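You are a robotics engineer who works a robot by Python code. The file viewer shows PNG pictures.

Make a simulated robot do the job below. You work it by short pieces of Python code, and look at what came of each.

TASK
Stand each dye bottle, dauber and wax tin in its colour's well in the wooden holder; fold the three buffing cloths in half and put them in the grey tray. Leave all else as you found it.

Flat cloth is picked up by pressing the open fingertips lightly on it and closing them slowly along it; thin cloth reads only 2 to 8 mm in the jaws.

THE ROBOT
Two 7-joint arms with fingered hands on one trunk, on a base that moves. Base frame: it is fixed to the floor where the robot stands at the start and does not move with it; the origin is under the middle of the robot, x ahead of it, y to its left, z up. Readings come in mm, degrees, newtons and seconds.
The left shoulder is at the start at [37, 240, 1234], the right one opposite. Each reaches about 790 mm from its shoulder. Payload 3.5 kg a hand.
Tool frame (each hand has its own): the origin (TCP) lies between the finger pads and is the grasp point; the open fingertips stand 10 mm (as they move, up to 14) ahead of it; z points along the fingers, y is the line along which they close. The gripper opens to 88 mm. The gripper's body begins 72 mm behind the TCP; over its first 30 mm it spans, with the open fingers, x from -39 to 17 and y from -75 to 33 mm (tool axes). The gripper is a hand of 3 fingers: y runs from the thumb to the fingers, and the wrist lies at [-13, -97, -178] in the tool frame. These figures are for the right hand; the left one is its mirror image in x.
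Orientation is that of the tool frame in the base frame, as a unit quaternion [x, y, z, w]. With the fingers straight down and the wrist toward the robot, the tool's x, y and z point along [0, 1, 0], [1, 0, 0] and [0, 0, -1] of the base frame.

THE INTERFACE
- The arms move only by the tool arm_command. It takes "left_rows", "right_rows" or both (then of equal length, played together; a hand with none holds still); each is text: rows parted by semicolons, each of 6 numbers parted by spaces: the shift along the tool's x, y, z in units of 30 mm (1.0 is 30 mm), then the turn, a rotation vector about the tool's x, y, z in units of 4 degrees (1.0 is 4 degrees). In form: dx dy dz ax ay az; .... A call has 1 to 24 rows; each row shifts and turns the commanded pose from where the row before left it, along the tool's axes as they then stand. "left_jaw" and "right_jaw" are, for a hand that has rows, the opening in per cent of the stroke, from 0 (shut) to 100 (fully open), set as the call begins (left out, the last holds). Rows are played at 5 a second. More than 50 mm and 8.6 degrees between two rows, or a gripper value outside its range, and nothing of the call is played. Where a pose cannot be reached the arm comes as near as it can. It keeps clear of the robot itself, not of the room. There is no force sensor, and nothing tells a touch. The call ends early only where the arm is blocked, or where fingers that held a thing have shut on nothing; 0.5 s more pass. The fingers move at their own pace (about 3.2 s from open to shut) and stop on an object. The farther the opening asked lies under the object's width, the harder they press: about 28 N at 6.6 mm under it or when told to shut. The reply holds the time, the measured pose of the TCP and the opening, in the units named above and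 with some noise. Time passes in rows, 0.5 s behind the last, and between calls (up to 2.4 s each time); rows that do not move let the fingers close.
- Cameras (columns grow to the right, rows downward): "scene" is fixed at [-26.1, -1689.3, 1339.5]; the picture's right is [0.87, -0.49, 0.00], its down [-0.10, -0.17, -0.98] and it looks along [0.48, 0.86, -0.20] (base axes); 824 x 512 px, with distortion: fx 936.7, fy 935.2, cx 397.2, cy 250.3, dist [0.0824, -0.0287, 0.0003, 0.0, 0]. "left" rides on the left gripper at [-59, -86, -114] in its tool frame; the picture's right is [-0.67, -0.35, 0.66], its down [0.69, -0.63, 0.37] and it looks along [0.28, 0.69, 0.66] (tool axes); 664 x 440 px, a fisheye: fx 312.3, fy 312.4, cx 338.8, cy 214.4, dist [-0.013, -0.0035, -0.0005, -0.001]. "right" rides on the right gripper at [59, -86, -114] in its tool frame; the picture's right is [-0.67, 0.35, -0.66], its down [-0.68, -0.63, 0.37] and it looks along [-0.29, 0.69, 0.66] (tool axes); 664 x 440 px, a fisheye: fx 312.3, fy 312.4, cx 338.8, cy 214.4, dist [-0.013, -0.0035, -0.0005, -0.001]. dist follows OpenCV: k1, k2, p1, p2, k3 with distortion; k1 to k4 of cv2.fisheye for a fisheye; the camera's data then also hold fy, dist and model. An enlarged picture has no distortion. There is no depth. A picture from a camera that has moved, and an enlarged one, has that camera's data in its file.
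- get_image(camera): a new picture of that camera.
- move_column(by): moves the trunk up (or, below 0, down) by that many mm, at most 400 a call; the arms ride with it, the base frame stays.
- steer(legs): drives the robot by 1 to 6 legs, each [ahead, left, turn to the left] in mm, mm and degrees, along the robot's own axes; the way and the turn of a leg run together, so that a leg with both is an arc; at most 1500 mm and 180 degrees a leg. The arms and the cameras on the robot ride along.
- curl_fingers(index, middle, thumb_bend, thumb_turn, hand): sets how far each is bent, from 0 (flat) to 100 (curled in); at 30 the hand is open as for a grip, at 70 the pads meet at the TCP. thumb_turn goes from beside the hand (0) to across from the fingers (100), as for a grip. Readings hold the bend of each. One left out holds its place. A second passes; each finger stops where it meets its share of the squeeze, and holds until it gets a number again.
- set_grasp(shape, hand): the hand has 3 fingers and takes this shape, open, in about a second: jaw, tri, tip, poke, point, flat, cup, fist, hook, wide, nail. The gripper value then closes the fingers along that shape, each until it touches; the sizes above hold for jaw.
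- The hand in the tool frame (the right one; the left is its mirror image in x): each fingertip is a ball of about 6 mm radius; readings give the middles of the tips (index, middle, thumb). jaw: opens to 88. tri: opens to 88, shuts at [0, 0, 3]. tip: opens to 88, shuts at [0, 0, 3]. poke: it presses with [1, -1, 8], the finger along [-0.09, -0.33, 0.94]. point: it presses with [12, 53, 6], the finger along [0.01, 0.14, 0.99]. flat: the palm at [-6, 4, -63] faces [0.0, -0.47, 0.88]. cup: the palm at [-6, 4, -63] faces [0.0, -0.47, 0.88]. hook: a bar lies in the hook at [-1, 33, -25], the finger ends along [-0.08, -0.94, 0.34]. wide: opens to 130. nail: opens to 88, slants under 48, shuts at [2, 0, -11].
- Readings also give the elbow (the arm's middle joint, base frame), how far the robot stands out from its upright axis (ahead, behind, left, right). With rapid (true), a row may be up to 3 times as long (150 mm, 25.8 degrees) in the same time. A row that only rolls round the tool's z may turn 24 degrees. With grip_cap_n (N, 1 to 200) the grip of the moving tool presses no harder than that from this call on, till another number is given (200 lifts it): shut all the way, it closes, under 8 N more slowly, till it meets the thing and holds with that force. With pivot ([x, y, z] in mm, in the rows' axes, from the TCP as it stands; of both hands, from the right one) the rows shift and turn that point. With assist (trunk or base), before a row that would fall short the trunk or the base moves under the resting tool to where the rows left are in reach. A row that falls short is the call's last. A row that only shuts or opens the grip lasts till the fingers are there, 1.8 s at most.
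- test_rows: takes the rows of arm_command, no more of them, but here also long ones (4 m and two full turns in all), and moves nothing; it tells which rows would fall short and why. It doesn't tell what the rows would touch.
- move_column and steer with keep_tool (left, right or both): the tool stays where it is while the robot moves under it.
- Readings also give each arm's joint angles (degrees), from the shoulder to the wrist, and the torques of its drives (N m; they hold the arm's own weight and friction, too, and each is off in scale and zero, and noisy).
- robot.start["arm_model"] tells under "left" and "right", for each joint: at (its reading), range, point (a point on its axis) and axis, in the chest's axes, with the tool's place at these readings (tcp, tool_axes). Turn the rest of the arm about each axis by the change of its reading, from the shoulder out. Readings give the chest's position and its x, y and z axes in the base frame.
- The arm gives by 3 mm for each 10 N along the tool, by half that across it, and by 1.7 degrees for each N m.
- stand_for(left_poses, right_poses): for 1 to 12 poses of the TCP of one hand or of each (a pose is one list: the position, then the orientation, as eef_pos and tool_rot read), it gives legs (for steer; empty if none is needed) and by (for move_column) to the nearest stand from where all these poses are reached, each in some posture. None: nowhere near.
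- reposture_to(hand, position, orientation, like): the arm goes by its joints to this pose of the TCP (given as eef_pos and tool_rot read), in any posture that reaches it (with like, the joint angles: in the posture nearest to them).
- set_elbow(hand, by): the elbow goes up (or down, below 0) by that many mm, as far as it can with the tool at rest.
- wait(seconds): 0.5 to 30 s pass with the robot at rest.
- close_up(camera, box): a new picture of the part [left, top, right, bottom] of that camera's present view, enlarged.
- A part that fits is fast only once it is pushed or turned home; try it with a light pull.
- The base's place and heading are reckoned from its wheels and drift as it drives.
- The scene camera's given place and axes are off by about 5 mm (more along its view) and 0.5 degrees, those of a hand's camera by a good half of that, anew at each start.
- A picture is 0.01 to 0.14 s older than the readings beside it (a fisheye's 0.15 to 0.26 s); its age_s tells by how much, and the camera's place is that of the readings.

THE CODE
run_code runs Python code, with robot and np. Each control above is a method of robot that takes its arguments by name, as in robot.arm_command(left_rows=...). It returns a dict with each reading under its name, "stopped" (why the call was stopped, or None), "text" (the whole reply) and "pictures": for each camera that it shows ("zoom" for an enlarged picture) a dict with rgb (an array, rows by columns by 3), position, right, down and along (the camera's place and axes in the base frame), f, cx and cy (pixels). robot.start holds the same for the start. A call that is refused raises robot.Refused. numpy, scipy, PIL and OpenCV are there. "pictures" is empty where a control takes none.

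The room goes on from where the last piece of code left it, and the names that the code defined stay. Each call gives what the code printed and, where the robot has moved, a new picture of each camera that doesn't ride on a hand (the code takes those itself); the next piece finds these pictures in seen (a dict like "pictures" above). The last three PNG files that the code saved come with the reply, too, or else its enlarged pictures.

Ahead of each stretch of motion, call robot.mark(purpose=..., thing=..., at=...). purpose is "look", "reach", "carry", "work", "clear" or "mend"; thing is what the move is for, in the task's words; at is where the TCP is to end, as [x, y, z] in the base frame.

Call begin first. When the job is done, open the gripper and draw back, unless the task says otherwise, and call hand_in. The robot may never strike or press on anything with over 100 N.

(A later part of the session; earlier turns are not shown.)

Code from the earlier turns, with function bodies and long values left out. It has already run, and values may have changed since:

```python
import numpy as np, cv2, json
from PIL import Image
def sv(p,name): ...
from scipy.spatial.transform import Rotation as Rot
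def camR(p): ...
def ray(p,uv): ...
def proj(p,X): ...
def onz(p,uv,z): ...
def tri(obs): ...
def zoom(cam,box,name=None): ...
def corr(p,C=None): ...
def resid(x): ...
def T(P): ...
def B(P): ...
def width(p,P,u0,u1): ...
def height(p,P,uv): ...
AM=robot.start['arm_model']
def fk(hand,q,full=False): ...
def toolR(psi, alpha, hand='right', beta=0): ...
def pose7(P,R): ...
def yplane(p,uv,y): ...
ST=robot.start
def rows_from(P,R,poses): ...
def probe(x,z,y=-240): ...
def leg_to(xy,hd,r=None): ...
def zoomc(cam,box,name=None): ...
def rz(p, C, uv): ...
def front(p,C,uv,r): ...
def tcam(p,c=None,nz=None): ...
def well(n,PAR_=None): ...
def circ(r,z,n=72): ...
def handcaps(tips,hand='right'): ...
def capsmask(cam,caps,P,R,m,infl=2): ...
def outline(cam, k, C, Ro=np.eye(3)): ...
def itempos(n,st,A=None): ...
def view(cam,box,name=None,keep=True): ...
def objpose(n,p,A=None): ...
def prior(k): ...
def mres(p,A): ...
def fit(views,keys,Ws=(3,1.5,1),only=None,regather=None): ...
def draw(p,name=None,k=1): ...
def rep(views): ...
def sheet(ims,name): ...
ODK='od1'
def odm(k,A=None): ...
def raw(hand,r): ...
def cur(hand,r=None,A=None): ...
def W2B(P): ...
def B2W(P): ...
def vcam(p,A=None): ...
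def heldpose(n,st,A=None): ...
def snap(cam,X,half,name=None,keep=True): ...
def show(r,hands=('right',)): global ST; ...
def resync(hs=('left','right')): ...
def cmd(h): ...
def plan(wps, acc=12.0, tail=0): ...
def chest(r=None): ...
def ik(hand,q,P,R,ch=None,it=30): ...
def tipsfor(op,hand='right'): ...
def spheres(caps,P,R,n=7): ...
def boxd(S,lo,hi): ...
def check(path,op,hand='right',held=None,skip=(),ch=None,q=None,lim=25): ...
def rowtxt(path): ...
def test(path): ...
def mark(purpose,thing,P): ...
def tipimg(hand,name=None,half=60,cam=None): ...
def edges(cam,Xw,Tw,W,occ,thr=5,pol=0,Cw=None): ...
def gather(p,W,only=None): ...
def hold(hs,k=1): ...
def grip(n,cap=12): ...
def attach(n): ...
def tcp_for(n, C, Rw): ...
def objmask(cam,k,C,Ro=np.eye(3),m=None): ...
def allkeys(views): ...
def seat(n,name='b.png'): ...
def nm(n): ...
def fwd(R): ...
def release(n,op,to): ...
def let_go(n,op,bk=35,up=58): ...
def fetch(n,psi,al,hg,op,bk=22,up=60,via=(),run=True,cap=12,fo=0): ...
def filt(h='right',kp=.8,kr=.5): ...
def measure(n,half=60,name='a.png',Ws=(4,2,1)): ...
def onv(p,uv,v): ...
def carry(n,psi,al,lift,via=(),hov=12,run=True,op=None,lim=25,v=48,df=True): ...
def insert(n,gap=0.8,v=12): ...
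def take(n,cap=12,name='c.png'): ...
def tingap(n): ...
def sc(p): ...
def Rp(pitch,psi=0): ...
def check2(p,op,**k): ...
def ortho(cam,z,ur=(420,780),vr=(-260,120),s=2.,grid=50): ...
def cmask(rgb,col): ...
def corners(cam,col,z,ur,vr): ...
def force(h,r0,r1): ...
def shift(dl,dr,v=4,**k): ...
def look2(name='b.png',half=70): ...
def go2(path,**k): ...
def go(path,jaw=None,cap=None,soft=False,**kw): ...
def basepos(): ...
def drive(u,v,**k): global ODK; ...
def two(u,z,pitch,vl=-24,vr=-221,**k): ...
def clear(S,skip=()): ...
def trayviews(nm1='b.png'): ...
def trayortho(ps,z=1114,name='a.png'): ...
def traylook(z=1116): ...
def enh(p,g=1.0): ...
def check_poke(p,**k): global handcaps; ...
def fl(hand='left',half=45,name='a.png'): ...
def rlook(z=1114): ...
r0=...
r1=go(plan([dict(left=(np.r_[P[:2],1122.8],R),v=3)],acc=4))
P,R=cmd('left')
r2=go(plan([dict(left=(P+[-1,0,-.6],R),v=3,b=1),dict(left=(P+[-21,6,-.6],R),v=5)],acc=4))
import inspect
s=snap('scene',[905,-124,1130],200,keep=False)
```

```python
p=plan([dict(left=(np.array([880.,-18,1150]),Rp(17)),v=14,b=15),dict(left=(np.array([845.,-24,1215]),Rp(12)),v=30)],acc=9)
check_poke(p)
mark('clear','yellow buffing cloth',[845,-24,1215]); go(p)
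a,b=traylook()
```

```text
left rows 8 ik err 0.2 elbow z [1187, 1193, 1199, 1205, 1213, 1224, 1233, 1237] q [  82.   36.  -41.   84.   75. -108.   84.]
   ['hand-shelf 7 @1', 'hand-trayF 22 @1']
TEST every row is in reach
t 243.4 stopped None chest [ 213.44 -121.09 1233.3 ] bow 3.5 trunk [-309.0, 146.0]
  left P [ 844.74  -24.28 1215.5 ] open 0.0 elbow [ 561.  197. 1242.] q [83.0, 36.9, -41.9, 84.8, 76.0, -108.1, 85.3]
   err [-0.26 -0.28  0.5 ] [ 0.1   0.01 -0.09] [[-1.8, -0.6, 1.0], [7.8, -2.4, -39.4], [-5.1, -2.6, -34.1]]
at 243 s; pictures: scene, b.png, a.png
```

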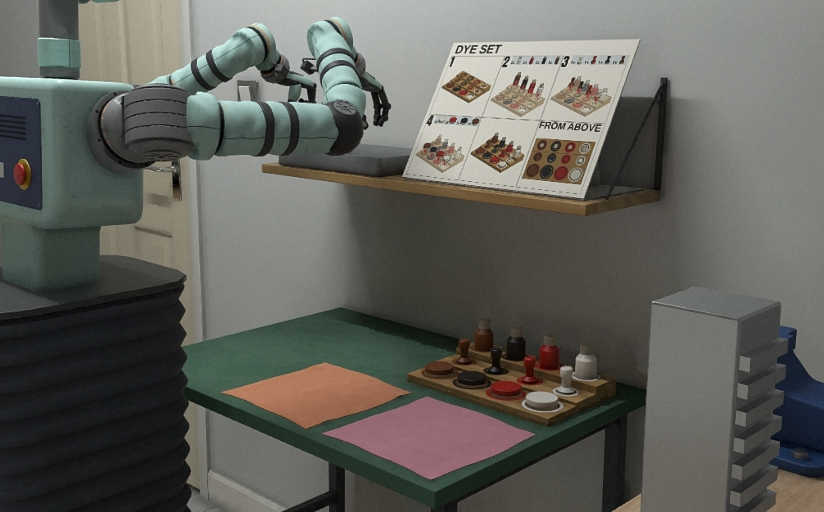

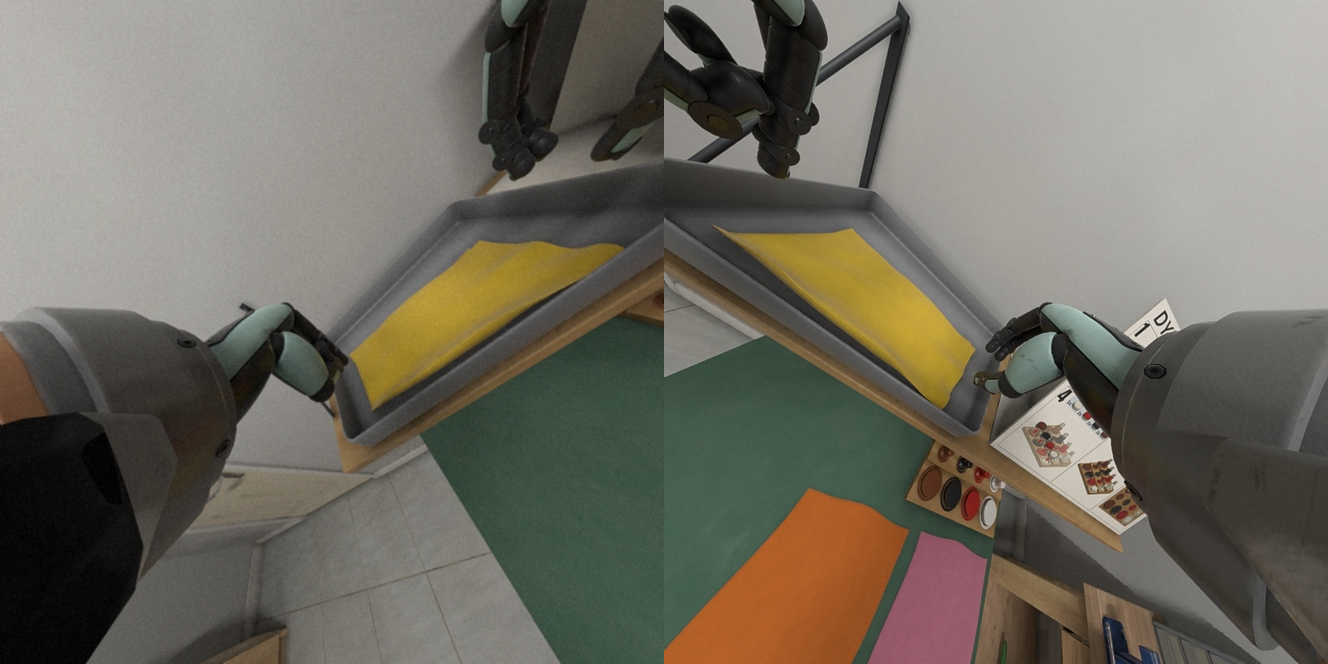

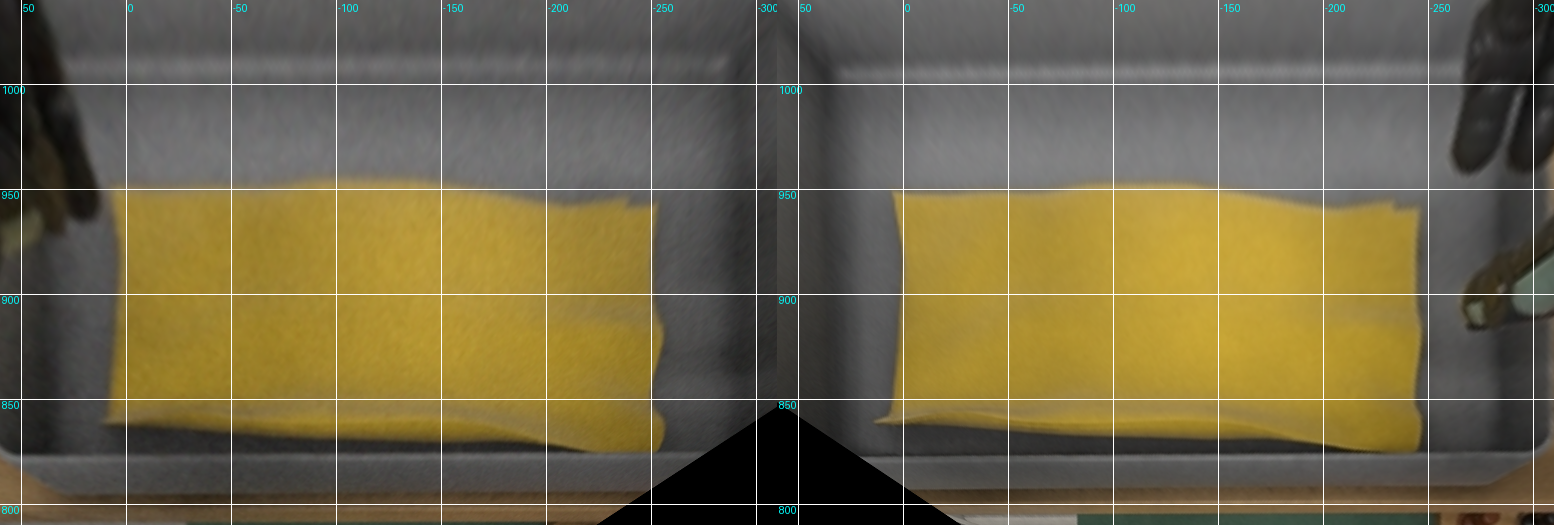

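```python
a=snap('left',[845,-10,1120],45,keep=False); b=snap('right',[845,-10,1120],45,keep=False)
sheet([enh(a),enh(b)],'a.png')
a2=snap('left',[845,-220,1120],55,keep=False); b2=snap('right',[845,-220,1120],55,keep=False)
sheet([enh(a2),enh(b2)],'b.png')
```

```text
at 243 s; pictures: a.png, b.png
```

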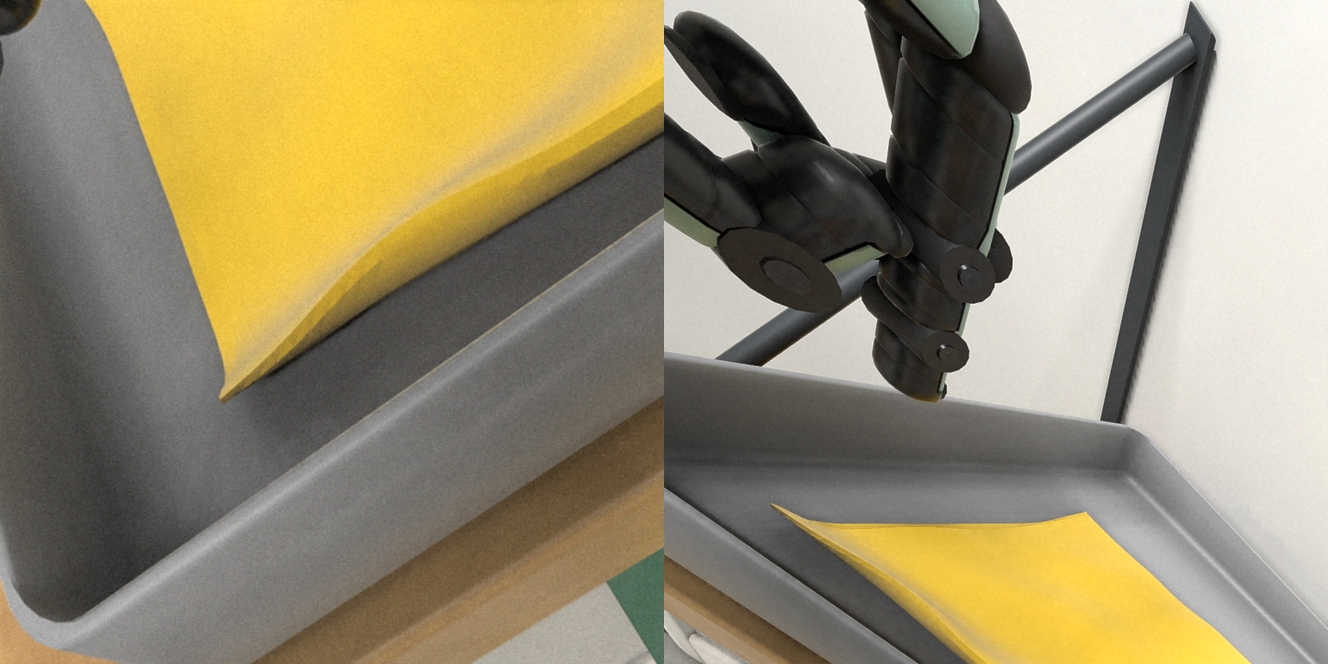

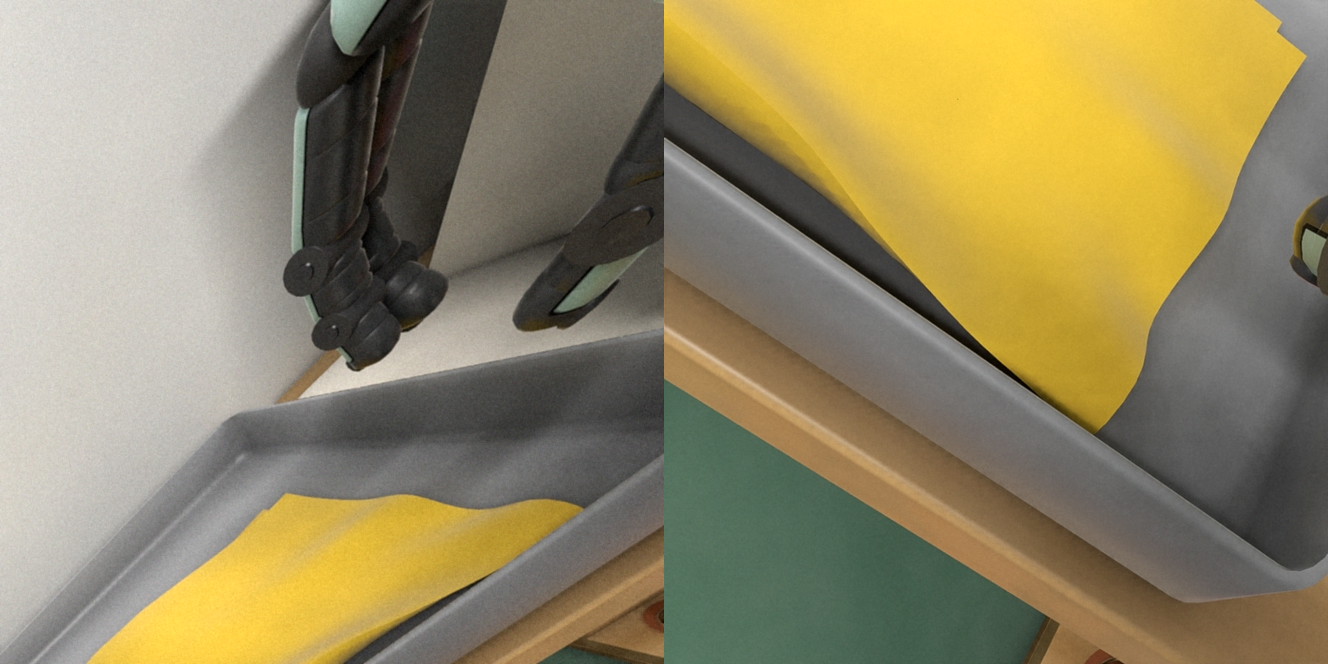

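```python
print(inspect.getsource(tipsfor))
for op in (88,84,76,68,60,52,44,36,28,20,12,4,0): print(op,np.round(tipsfor(op,'right'),1).tolist())
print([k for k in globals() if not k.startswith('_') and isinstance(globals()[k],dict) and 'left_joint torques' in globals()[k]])
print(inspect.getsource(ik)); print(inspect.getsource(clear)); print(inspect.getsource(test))
```

```text
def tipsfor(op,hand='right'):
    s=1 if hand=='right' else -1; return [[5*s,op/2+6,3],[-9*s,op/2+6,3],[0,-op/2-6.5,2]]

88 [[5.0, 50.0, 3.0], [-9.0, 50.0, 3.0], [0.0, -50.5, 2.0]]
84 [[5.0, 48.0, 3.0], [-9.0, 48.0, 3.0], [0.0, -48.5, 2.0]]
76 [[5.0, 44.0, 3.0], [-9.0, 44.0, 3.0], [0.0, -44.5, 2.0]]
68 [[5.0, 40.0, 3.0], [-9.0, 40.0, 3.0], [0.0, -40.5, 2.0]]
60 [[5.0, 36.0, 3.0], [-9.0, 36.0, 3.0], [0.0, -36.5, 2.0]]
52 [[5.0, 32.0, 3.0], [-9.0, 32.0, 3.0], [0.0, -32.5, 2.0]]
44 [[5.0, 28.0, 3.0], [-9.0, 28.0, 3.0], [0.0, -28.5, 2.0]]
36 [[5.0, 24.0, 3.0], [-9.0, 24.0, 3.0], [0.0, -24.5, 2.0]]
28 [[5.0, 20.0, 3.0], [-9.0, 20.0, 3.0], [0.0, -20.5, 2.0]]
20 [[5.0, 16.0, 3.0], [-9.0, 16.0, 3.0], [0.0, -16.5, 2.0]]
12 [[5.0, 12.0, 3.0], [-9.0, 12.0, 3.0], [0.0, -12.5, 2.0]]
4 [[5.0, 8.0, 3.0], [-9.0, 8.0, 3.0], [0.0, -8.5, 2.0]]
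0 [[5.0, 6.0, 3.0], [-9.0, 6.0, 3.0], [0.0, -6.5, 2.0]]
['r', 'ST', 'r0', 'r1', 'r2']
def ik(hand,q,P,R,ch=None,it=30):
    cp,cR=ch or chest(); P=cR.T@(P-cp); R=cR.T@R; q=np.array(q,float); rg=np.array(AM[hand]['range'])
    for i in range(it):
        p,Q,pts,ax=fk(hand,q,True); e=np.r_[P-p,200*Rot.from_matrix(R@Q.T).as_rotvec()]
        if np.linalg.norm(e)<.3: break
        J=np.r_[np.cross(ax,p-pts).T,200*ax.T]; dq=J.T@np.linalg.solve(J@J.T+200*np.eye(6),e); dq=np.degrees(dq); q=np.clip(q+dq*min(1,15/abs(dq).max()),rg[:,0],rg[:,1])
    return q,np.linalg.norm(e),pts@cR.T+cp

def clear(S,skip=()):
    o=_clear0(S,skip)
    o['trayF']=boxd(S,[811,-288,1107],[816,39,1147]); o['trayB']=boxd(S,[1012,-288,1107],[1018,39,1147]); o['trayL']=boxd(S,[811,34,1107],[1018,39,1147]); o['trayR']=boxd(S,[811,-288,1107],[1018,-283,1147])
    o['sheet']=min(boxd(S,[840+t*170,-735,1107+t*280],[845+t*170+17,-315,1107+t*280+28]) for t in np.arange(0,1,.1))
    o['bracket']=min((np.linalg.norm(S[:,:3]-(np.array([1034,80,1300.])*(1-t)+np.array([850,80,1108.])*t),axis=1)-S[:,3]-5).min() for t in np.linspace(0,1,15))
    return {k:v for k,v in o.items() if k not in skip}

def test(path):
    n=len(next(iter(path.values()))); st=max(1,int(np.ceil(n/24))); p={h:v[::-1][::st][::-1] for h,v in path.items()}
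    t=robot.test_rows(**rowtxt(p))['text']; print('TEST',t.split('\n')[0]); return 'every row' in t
at 243 s; pictures: none, as the robot has not moved
```

```python
print(AM['left']['range'],AM['right']['range'])
b=snap('right',[585,-345,731],230,keep=False)
im,cs,Pq=corners(vcam(b),'O',731.5,(420,760),(-520,-170)); im.save('a.png'); print(cs)
p=plan([two(700,1190,14,vl=-60,vr=-260,v=45,b=80),two(600,900,5,vl=-225,vr=-425,v=45,b=60),two(586,745,0.5,vl=-245,vr=-444,v=25)],acc=9)
check2(p,84,lim=60)
t=robot.test_rows(**rowtxt({h:v[::-1][::2][::-1] for h,v in p.items()})); print(t['text'][:800])
```

```text
[[-66.0, 170.0], [-23.0, 147.0], [-147.0, 147.0], [2.0, 144.0], [-164.0, 164.0], [-164.0, 164.0], [-172.0, 172.0]] [[-66.0, 170.0], [-23.0, 147.0], [-147.0, 147.0], [2.0, 144.0], [-164.0, 164.0], [-164.0, 164.0], [-172.0, 172.0]]
{'fl': array([ 714. , -223.5]), 'fr': array([ 710.5, -472. ]), 'nr': array([ 563., -474.]), 'nl': array([ 562.5, -221.5])}
left rows 20 ik err 0.2 elbow z [1238, 1235, 1232, 1231, 1231, 1226, 1211, 1190, 1167, 1145, 1123, 1105, 1092, 1081, 1074, 1067, 1060, 1053, 1049, 1046] q [ 58.  -5. -97.  68.  43. -89. 134.]
   ['hand-table 5 @20', 'hand-trayF 50 @1']
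right rows 20 ik err 0.1 elbow z [1225, 1218, 1210, 1203, 1195, 1178, 1153, 1128, 1108, 1096, 1091, 1090, 1086, 1079, 1070, 1061, 1052, 1044, 1038, 1036] q [ -0.  53. -35. 106.  23. -50.  66.]
   ['hand-table 5 @20', 'hand-trayF 50 @5', 'hand-trayR 53 @5']
TEST every row is in reach
every row is in reach
left fingertips at the last pose, as now bent (base frame): [[633.0, -70.0, 743.0], [628.0, -61.0, 784.0], [632.0, -73.0, 779.0]]
right fingertips at the last pose, as now bent (base frame): [[705.0, -250.0, 741.0], [709.0, -263.0, 742.0], [673.0, -265.0, 742.0]]
at 243 s; pictures: scene, a.png
```

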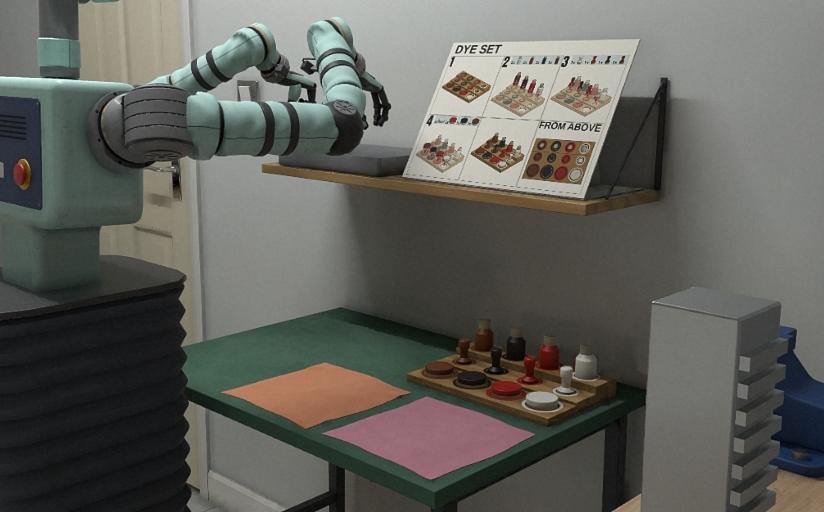

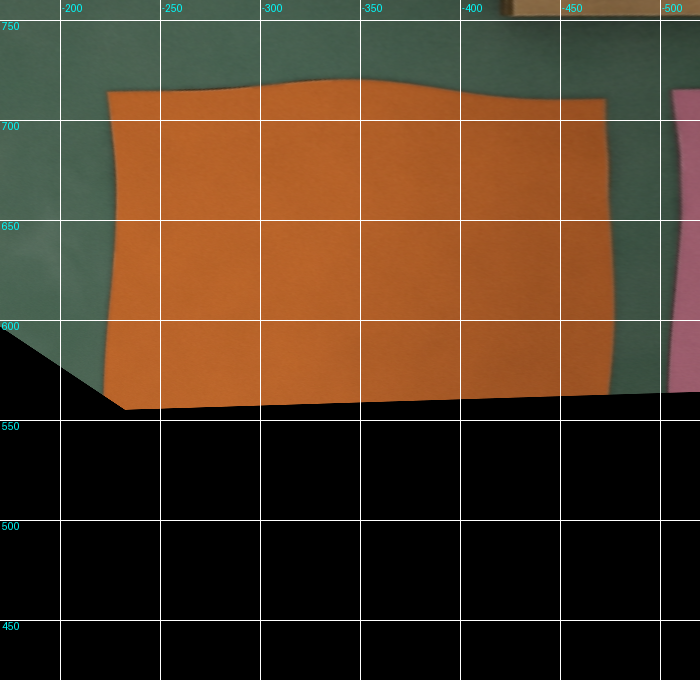

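```python
mark('reach','orange buffing cloth',[586,-246,740])
r=robot.set_grasp(shape='jaw',hand='left'); show(r,('left','right')); print(r['left_fingertips'])
p=plan([two(680,1195,12,vl=-60,vr=-260,v=45,b=90),two(596,930,4,vl=-230,vr=-430,v=45,b=70),two(587,790,0.5,vl=-246,vr=-447,v=30)],acc=9)
check2(p,84,lim=60)
q,e,pts=ik('left',ST['left_joint angles'],*p['left'][0])
for P,R in p['left']: q,e,pts=ik('left',q,P,R)
print(pts.round())
go(p,jaw=84)
ims=[]
for h in('left','right'):
    b=view(h,None,keep=False); im,cs,Pq=corners(vcam(b),'O',731.5,(420,760),(-520,-170)); ims.append(im); print(h,cs)
sheet(ims,'a.png')
```

```text
t 244.3 stopped None chest [ 213.57 -121.02 1233.3 ] bow 3.5 trunk [-309.0, 146.0]
  left P [ 844.93  -24.34 1214.8 ] open 79.5 elbow [ 561.  197. 1242.] q [82.9, 36.9, -41.9, 84.7, 76.0, -108.0, 85.2]
  right P [ 844.61 -224.38 1214.4 ] open 21.8 elbow [ 563. -425. 1230.] q [81.4, 32.9, -35.1, 81.1, 77.4, -114.8, 82.7]
[[-4.8, 49.2, 2.7], [8.6, 42.9, 4.2], [-0.2, -47.3, 1.5]]
left rows 19 ik err 0.1 elbow z [1238, 1236, 1235, 1235, 1240, 1244, 1238, 1222, 1200, 1177, 1153, 1132, 1114, 1100, 1089, 1079, 1072, 1067, 1065] q [ 62.  -1. -93.  77.  50. -98. 137.]
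   ['hand-table 50 @19', 'hand-trayF 50 @1']
right rows 19 ik err 0.1 elbow z [1225, 1220, 1214, 1209, 1207, 1199, 1179, 1150, 1123, 1104, 1093, 1088, 1082, 1074, 1065, 1055, 1047, 1042, 1040] q [ -4.  53. -26. 114.  32. -58.  61.]
   ['hand-table 50 @19', 'hand-trayF 53 @1']
TEST every row is in reach
[[ 251.   51. 1232.]
 [ 269.  116. 1241.]
 [ 342.  100. 1190.]
 [ 502.   36. 1065.]
 [ 515.  -49. 1024.]
 [ 489. -233.  967.]
 [ 522. -233.  923.]]
t 250.1 stopped None chest [ 211.15 -123.23 1232.9 ] bow 3.4 trunk [-309.0, 146.0]
  left P [ 586.84 -246.56  789.6 ] open 81.2 elbow [ 503.   37. 1067.] q [62.6, -1.2, -93.9, 77.7, 50.0, -97.7, 137.3]
  right P [ 586.75 -447.92  789.7 ] open 81.8 elbow [ 252. -603. 1050.] q [-2.6, 55.9, -28.7, 114.1, 30.4, -57.7, 64.8]
   err [-0.16 -0.56 -0.4 ] [-0.07  0.02  0.13] [[-4.4, 48.8, 2.3], [9.2, 47.7, 3.2], [0.0, -48.2, 2.0]]
   err [-0.25 -0.92 -0.3 ] [-0.21 -0.37 -0.19] [[5.0, 47.4, 2.1], [-9.1, 47.5, 3.8], [0.0, -47.8, 2.3]]
left {'fl': array([ 746., -216.]), 'fr': array([ 707., -470.]), 'nr': array([ 554., -470.]), 'nl': array([ 496., -221.])}
right {'fl': array([ 711. , -226.5]), 'fr': array([ 713.5, -470.5]), 'nr': array([ 493.5, -465.5]), 'nl': array([ 565., -227.])}
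at 250 s; pictures: scene, a.png
```

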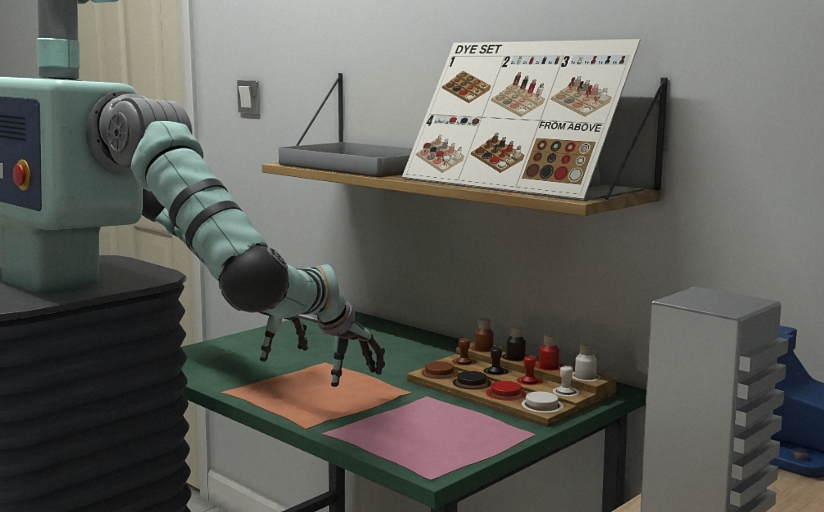

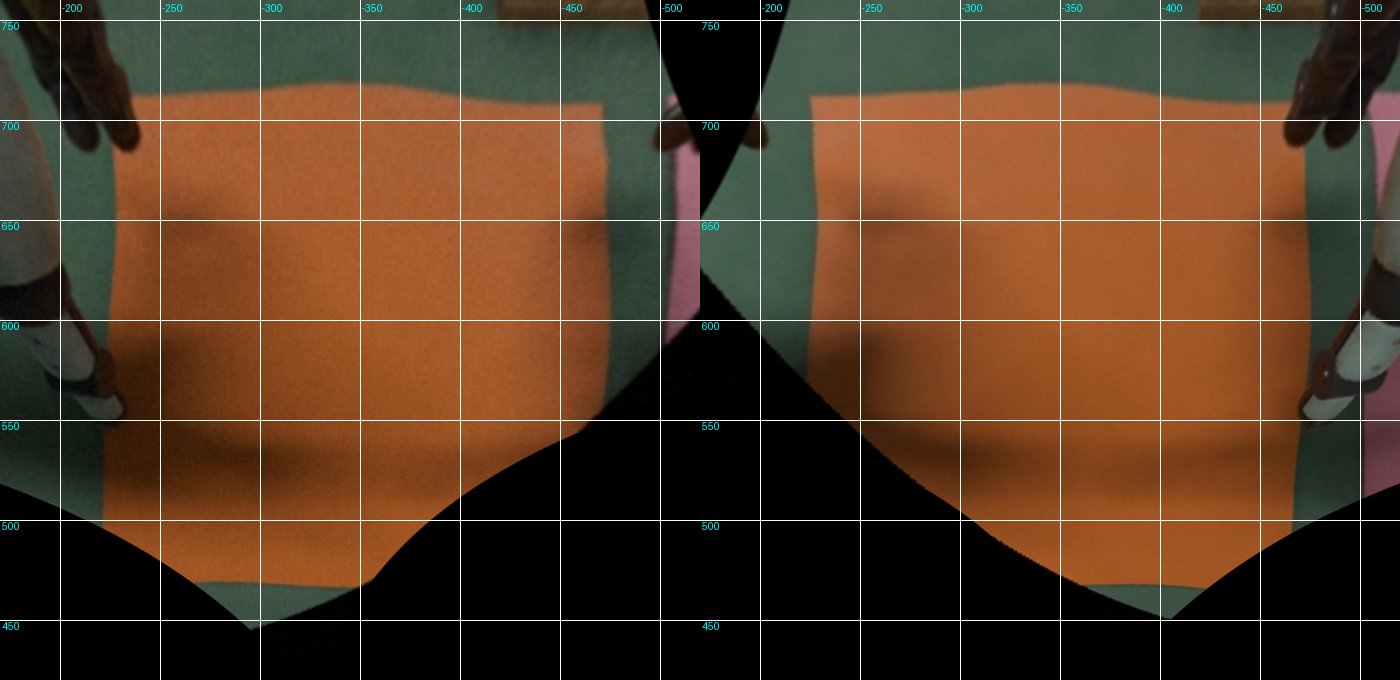

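```python
def avg(n=8):
    rs=[robot.get_image(camera='left') for i in range(n)]; o=dict(ST)
    for k in rs[0]:
        if k.endswith(('fingertips','joint torques','joint angles','eef_pos','opening')):
            a=np.array([r[k] for r in rs],float); o[k]=a.mean(0); o[k+'_sd']=a.std(0)
    for h in('left','right'):
        PR=[cur(h,dict(r,odk=ODK)) for r in rs]; o[h+'_P']=np.mean([p for p,_ in PR],0); o[h+'_R']=Rot.from_matrix([R for _,R in PR]).mean().as_matrix()
    o['t']=rs[-1]['t']; return o
print([k for k in robot.get_image(camera='left') if k!='pictures'])
A0=avg(8)
for k in A0:
    if k.endswith('_sd'): print(k,np.round(A0[k[:-3]],2).tolist(),np.round(A0[k],2).tolist())
print(A0['t'])
s=snap('scene',[585,-345,731],190,keep=False); im,cs,Pq=corners(vcam(s),'O',731.5,(420,760),(-520,-170)); im.save('a.png'); print(cs)
```

```text
['stopped', 'text', 'taken']
Traceback (most recent call last):
  File "code92", line 10, in <module>
    A0=avg(8)
  File "code92", line 7, in avg
    PR=[cur(h,dict(r,odk=ODK)) for r in rs]; o[h+'_P']=np.mean([p for p,_ in PR],0); o[h+'_R']=Rot.from_matrix([R for _,R in PR]).mean().as_matrix()
        ~~~^^^^^^^^^^^^^^^^^^^
  File "code18", line 8, in cur
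    r=r or ST; P,R=raw(hand,r); Rz,t=odm(r.get('odk',ODK),A); return Rz@P+t,Rz@R
                   ~~~^^^^^^^^
  File "code18", line 6, in raw
    def raw(hand,r): return T(r[hand+'_eef_pos']), RT.T@Rot.from_quat(r[hand+'_tool_rot']).as_matrix()
                              ~^^^^^^^^^^^^^^^^^
KeyError: 'left_eef_pos'
at 250 s; pictures: none, as the robot has not moved
```

```python
s=snap('scene',[585,-345,731],190,keep=False); im,cs,Pq=corners(vcam(s),'O',731.5,(420,760),(-520,-170)); im.save('a.png'); print(cs)
print(ST['left_joint torques'],ST['right_joint torques'])
print(r0['t'],r1['t'],r2['t'])
```

```text
{'fl': array([ 708.5, -229. ]), 'fr': array([ 706. , -471.5]), 'nr': array([ 455.5, -469. ]), 'nl': array([ 458.5, -222.5])}
[10.9, -0.58, 4.97, 0.32, -0.38, -0.12, -0.05] [4.41, 7.44, 3.71, 3.45, -0.32, 0.1, 0.0]
238.9 239.8 241.3
at 250 s; pictures: a.png
```

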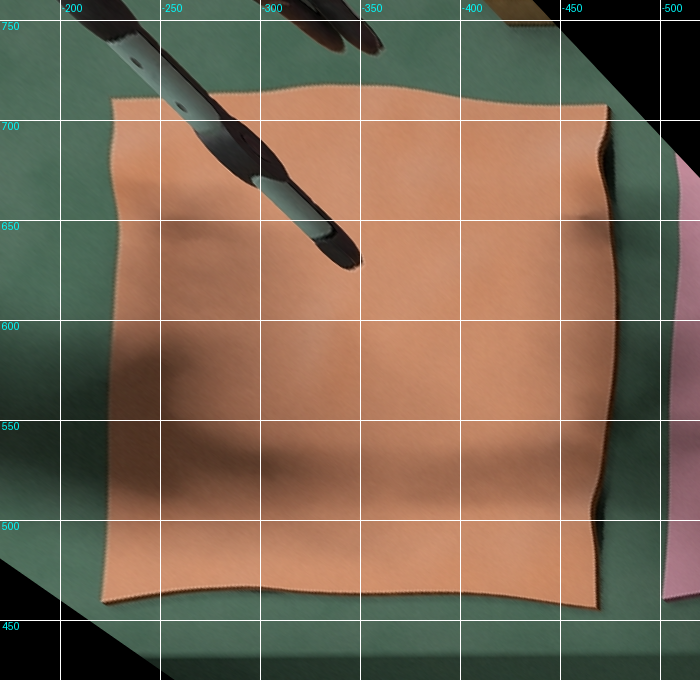

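```python
def pin(z,pl=.5,pr=.5,zr=None,**k): return dict(left=(np.array([587.5,-249.5,z]),Rp(pl,-1)),right=(np.array([584.,-448,z if zr is None else zr]),Rp(pr,-1)),**k)
print(Rp(0,-1))
for h in('left','right'): filt(h,.8,.5)
mark('reach','orange buffing cloth',[587,-250,739])
r0=go(plan([pin(743,v=14)],acc=6))
r1=go(plan([pin(738.6,v=2.5)],acc=6))
def pitchof(h,r=None):
    R=cur(h,r)[1]; return np.degrees(np.arcsin(R[2,1]))
for h in('left','right'):
    P,R=cur(h); print(h,'F',force(h,r0,r1).round(1),'pitch %.2f'%pitchof(h),'tips z',[(P+R@np.array(t))[2].round(1) for t in ST[h+'_fingertips']],np.array(r1[h+'_joint torques'])-r0[h+'_joint torques'])
look2('a.png',80)
```

```text
[[ 0.02  1.    0.  ]
 [ 1.   -0.02  0.  ]
 [ 0.    0.   -1.  ]]
t 251.5 stopped None chest [ 210.96 -123.18 1233.4 ] bow 3.4 trunk [-309.0, 146.0]
  left P [ 587.29 -249.3   742.7 ] open 81.2 elbow [ 473.   29. 1037.] q [54.9, -4.9, -93.0, 66.5, 39.3, -88.7, 129.3]
  right P [ 584.67 -447.94  743.5 ] open 81.8 elbow [ 250. -586. 1029.] q [-2.4, 50.7, -31.3, 105.5, 23.7, -50.8, 62.6]
   err [-0.21  0.2  -0.3 ] [0.12 0.16 0.08] [[-4.4, 48.8, 2.3], [9.2, 47.7, 3.2], [0.0, -48.2, 2.0]]
   err [0.67 0.06 0.5 ] [-0.09 -0.14  0.4 ] [[5.0, 47.4, 2.1], [-9.1, 47.5, 3.8], [0.0, -47.8, 2.3]]
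t 252.3 stopped None chest [ 210.29 -122.98 1233.5 ] bow 3.4 trunk [-309.0, 146.0]
  left P [ 587.45 -249.45  739.8 ] open 80.9 elbow [ 472.   28. 1036.] q [54.7, -5.3, -93.3, 65.5, 38.8, -87.9, 129.2]
  right P [ 584.09 -447.77  739.7 ] open 81.8 elbow [ 249. -584. 1027.] q [-2.4, 50.2, -31.4, 104.7, 23.0, -50.2, 62.4]
   err [-0.05  0.05  1.2 ] [ 0.1  -0.01  0.08] [[-4.4, 48.8, 2.3], [9.2, 47.7, 3.2], [0.0, -48.2, 2.0]]
   err [0.09 0.23 1.1 ] [-0.09 -0.14  0.31] [[5.0, 47.4, 2.1], [-8.9, 48.5, 2.7], [-1.4, -47.6, 1.8]]
left F [-0.3  0.1  1.8] pitch 0.50 tips z [np.float64(737.9), np.float64(737.0), np.float64(737.4)] [-0.51  0.33 -0.14 -0.36  0.28  0.04  0.  ]
right F [-1.7 -0.7  4.3] pitch 0.64 tips z [np.float64(738.1), np.float64(737.6), np.float64(737.4)] [-0.2  -0.38 -1.03 -0.77  0.29  0.13 -0.09]
at 252 s; pictures: scene, a.png
```

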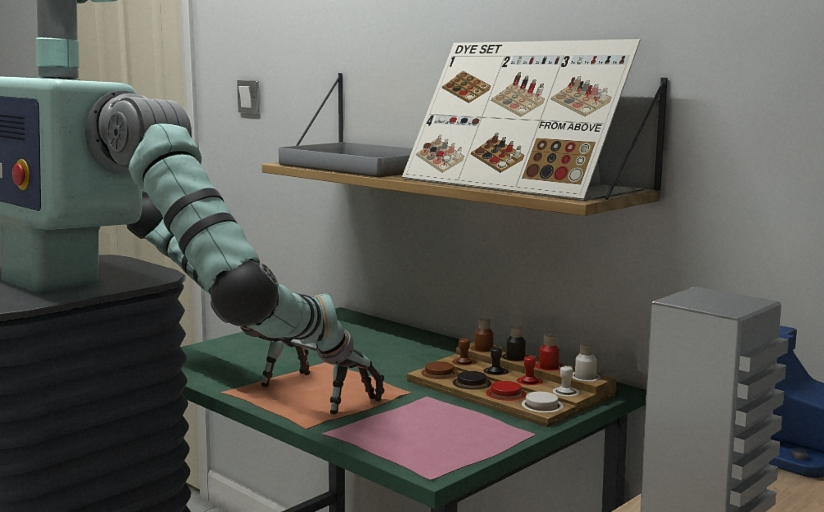

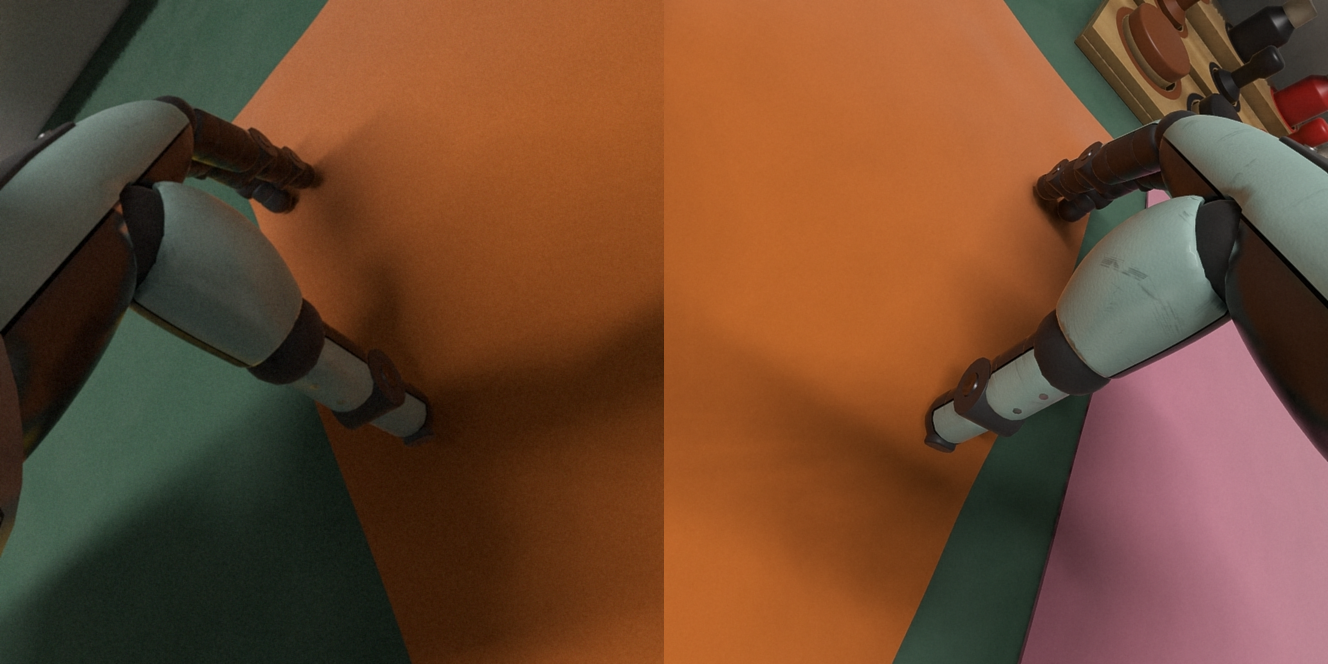

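```python
r2=go({h:[v]*1 for h,v in pin(737.5,zr=738.0).items()})
for h in('left','right'):
    P,R=cur(h); print(h,'F',force(h,r0,r2).round(1),'pitch %.2f'%pitchof(h),'tips z',[float((P+R@np.array(t))[2].round(1)) for t in ST[h+'_fingertips']],np.array(r2[h+'_joint torques'])-r0[h+'_joint torques'])
sheet([tipimg('left',half=70,cam='right'),tipimg('right',half=70,cam='left')],'a.png')
```

```text
t 253.0 stopped None chest [ 209.93 -122.77 1233.5 ] bow 3.4 trunk [-309.0, 146.0]
  left P [ 587.55 -249.48  739.6 ] open 80.9 elbow [ 471.   27. 1036.] q [54.7, -5.3, -93.4, 65.3, 38.7, -87.8, 129.1]
  right P [ 584.45 -447.98  739.4 ] open 80.9 elbow [ 249. -584. 1027.] q [-2.3, 50.2, -31.5, 104.5, 23.0, -50.0, 62.3]
   err [0.05 0.02 2.1 ] [ 0.16 -0.1   0.08] [[-4.4, 48.8, 2.3], [9.2, 47.7, 3.2], [0.0, -48.2, 2.0]]
   err [0.45 0.02 1.4 ] [-0.11 -0.3   0.4 ] [[5.0, 47.4, 2.1], [-8.3, 48.0, 2.9], [0.4, -49.4, 1.9]]
left F [-0.7  0.5  3.2] pitch 0.59 tips z [737.8, 736.9, 737.1] [-0.68  0.46 -0.32 -0.61  0.45  0.12 -0.03]
right F [-1.1 -0.5  5.7] pitch 0.80 tips z [738.0, 737.2, 736.8] [-0.84 -0.26 -1.79 -1.26  0.37 -0.06 -0.06]
at 253 s; pictures: scene, a.png
```

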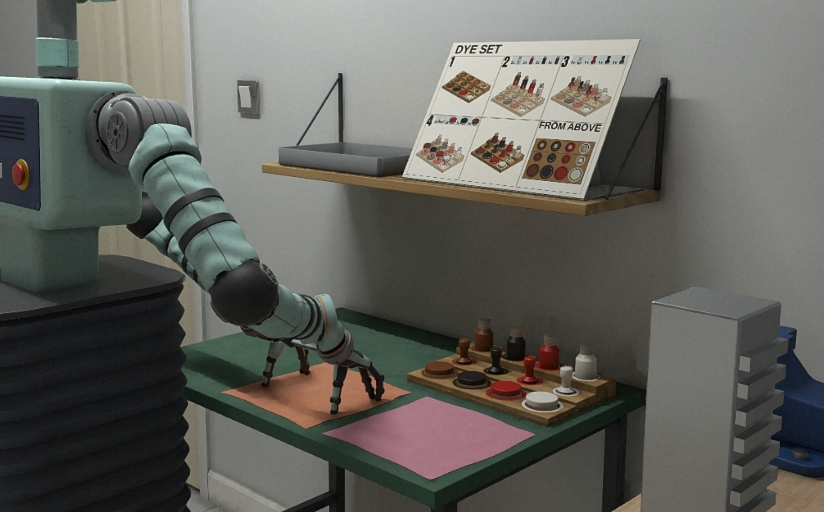

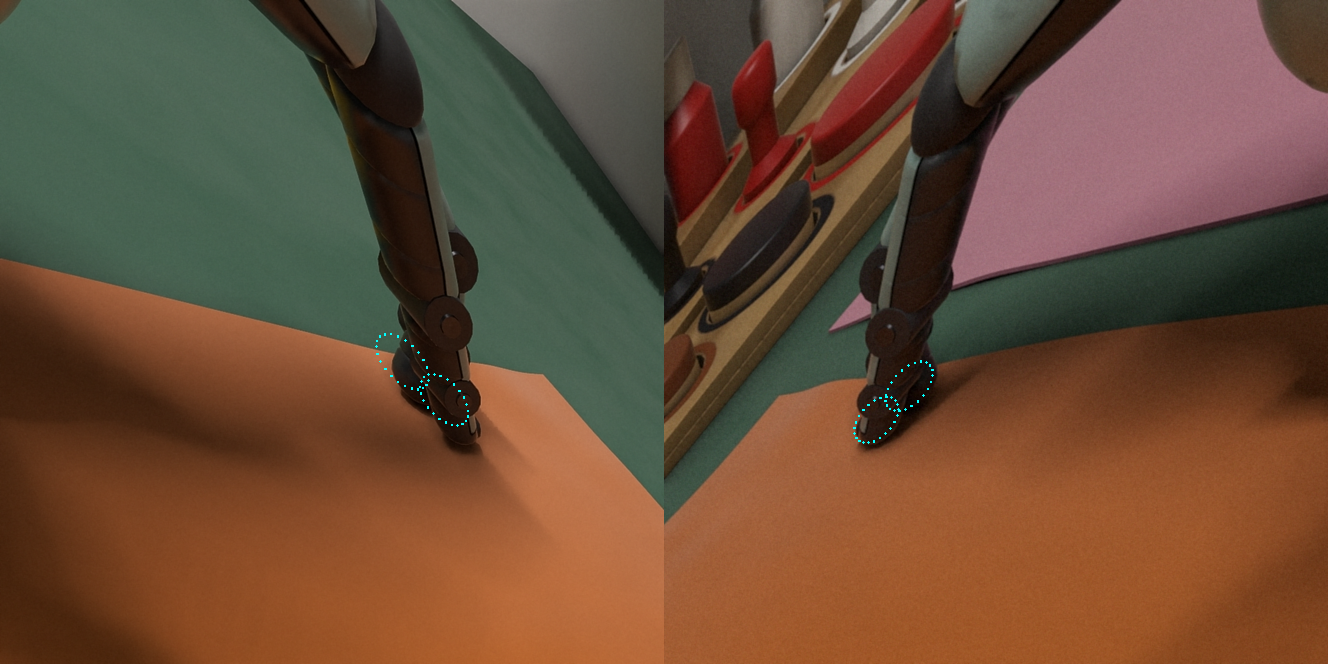

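```python
def share(h,r0,r1,st=1.):
    q=r1[h+'_joint angles']; p,Q,pts,ax=fk(h,q,True); cp,cR=chest(r1); tips=np.array(r1[h+'_fingertips'])
    dt=np.array(r1[h+'_joint torques'])-np.array(r0[h+'_joint torques']); cols=[]
    for X,f in ((tips[2],[0,0,-1]),(tips[1],[0,0,-1]),([0,0,9],[1,0,0]),([0,0,9],[0,1,0])):
        J=np.cross(ax,p+Q@np.array(X,float)-pts)/1000; cols.append(-J@(Q@np.array(f,float)))
    A=np.array(cols).T; sd=np.array([.3,.3,.2,.2,.06,.06,.05]); A_=np.r_[A/sd[:,None],np.diag([.1,.1,1/st,1/st])]; b=np.r_[dt/sd,0,0,0,0]
    x=np.linalg.lstsq(A_,b,rcond=None)[0]; C=np.linalg.inv(A_.T@A_)
    print(h,'thumb,fingers,fx,fy',x.round(1),'sd',np.sqrt(np.diag(C)).round(1),'res',(dt-A@x).round(2))
for h in('left','right'):
    share(h,r0,r1); share(h,r0,r2); share(h,r0,r2,.3)
```

```text
left thumb,fingers,fx,fy [-1.6  2.6 -0.6 -0.2] sd [1.4 1.  0.4 0.5] res [-0.02 -0.14  0.05 -0.1   0.01 -0.02  0.01]
left thumb,fingers,fx,fy [-2.2  4.1 -0.7 -0.3] sd [1.4 1.  0.4 0.5] res [ 0.16 -0.24  0.01 -0.19  0.02 -0.02 -0.02]
left thumb,fingers,fx,fy [-1.   3.4 -0.3 -0.2] sd [1.2 0.8 0.2 0.3] res [ 0.26 -0.08  0.1  -0.24  0.05 -0.05 -0.02]
right thumb,fingers,fx,fy [ 1.4  2.4 -1.  -0.9] sd [1.7 1.5 0.2 0.7] res [ 0.42  0.4  -0.08 -0.2   0.06  0.07 -0.12]
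right thumb,fingers,fx,fy [ 1.7  3.8 -0.8 -0.6] sd [1.7 1.5 0.2 0.7] res [ 0.57  0.57 -0.28 -0.11  0.03  0.05 -0.07]
right thumb,fingers,fx,fy [ 1.5  3.4 -0.5 -0.1] sd [1.6 1.1 0.2 0.3] res [ 0.66  0.39 -0.36 -0.13  0.06  0.1  -0.06]
at 253 s; pictures: none, as the robot has not moved
```

```python
r3=go({h:[v]*1 for h,v in pin(737.0,pl=.9,pr=.85,zr=737.9).items()})
for h in('left','right'):
    P,R=cur(h); print(h,'F',force(h,r0,r3).round(1),'pitch %.2f'%pitchof(h),'tips z',[float((P+R@np.array(t))[2].round(1)) for t in ST[h+'_fingertips']],np.array(r3[h+'_joint torques'])-r0[h+'_joint torques'])
    share(h,r0,r3); share(h,r0,r3,.3)
```

```text
t 253.7 stopped None chest [ 210.01 -122.48 1233.5 ] bow 3.4 trunk [-309.0, 146.0]
  left P [ 587.45 -249.45  739.6 ] open 84.2 elbow [ 470.   26. 1036.] q [54.5, -5.6, -93.5, 65.1, 38.2, -88.4, 129.6]
  right P [ 584.47 -447.88  739.2 ] open 79.9 elbow [ 250. -584. 1027.] q [-2.3, 50.2, -31.5, 104.4, 23.1, -49.9, 62.3]
   err [-0.05  0.05  2.6 ] [ 0.32 -0.29  0.24] [[-4.4, 48.8, 2.3], [9.5, 48.2, 4.1], [0.1, -48.9, 2.6]]
   err [0.47 0.12 1.3 ] [-0.11  0.05  0.4 ] [[5.0, 47.4, 2.1], [-8.8, 49.7, 3.2], [0.5, -49.5, 1.5]]
left F [-0.6  2.9  6.9] pitch 1.19 tips z [738.3, 736.6, 736.0] [-1.6  -0.43 -0.78 -0.53  0.82  0.58 -0.1 ]
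left thumb,fingers,fx,fy [-1.3  5.8  0.5  0.5] sd [1.4 1.  0.4 0.5] res [ 0.33 -0.56 -0.03 -0.33  0.02  0.02 -0.11]
left thumb,fingers,fx,fy [-2.5  6.7  0.3  0.2] sd [1.2 0.8 0.2 0.3] res [ 0.23 -0.74 -0.13 -0.25 -0.    0.04 -0.11]
right F [-0.5 -1.1  4.8] pitch 0.80 tips z [737.8, 736.7, 737.0] [-1.34 -1.02 -1.2  -0.85  0.2   0.1  -0.03]
right thumb,fingers,fx,fy [ 5.4 -0.2 -1.1 -0.1] sd [1.6 1.4 0.2 0.7] res [-0.2  -0.09  0.15 -0.07  0.02  0.04 -0.03]
right thumb,fingers,fx,fy [ 4.7 -0.  -0.7 -0. ] sd [1.5 1.1 0.2 0.3] res [-0.19 -0.3   0.02 -0.01  0.05  0.12 -0.02]
at 254 s; pictures: scene
```

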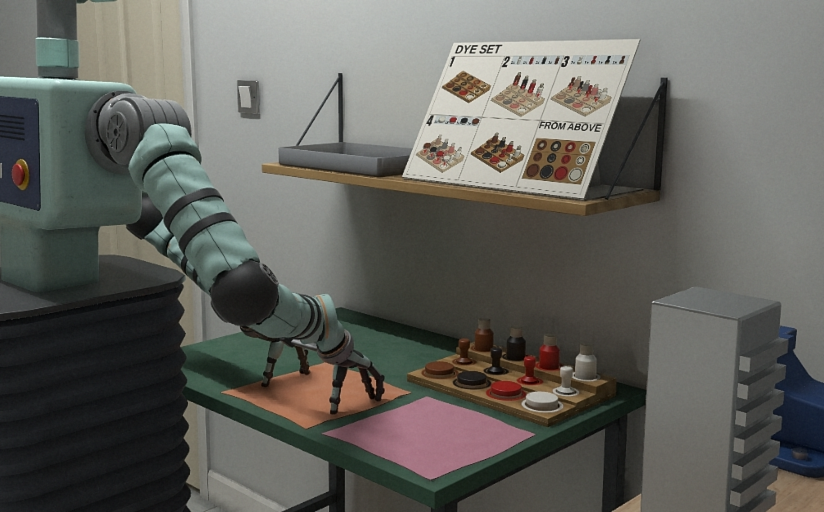

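```python
ims=[];ims2=[]
for h,o in(('left','right'),('right','left')):
    P,R=cur(h); T_=[P+R@np.array(t) for t in ST[h+'_fingertips']]
    ims.append(enh(snap(o,(T_[0]+T_[1])/2,22,keep=False)).resize((440,440))); ims.append(enh(snap(h,T_[2],16,keep=False)).resize((440,440)))
    ims2.append(enh(snap('scene',P,75,keep=False)))
sheet(ims,'a.png'); sheet(ims2,'b.png')
```

```text
at 254 s; pictures: a.png, b.png
```

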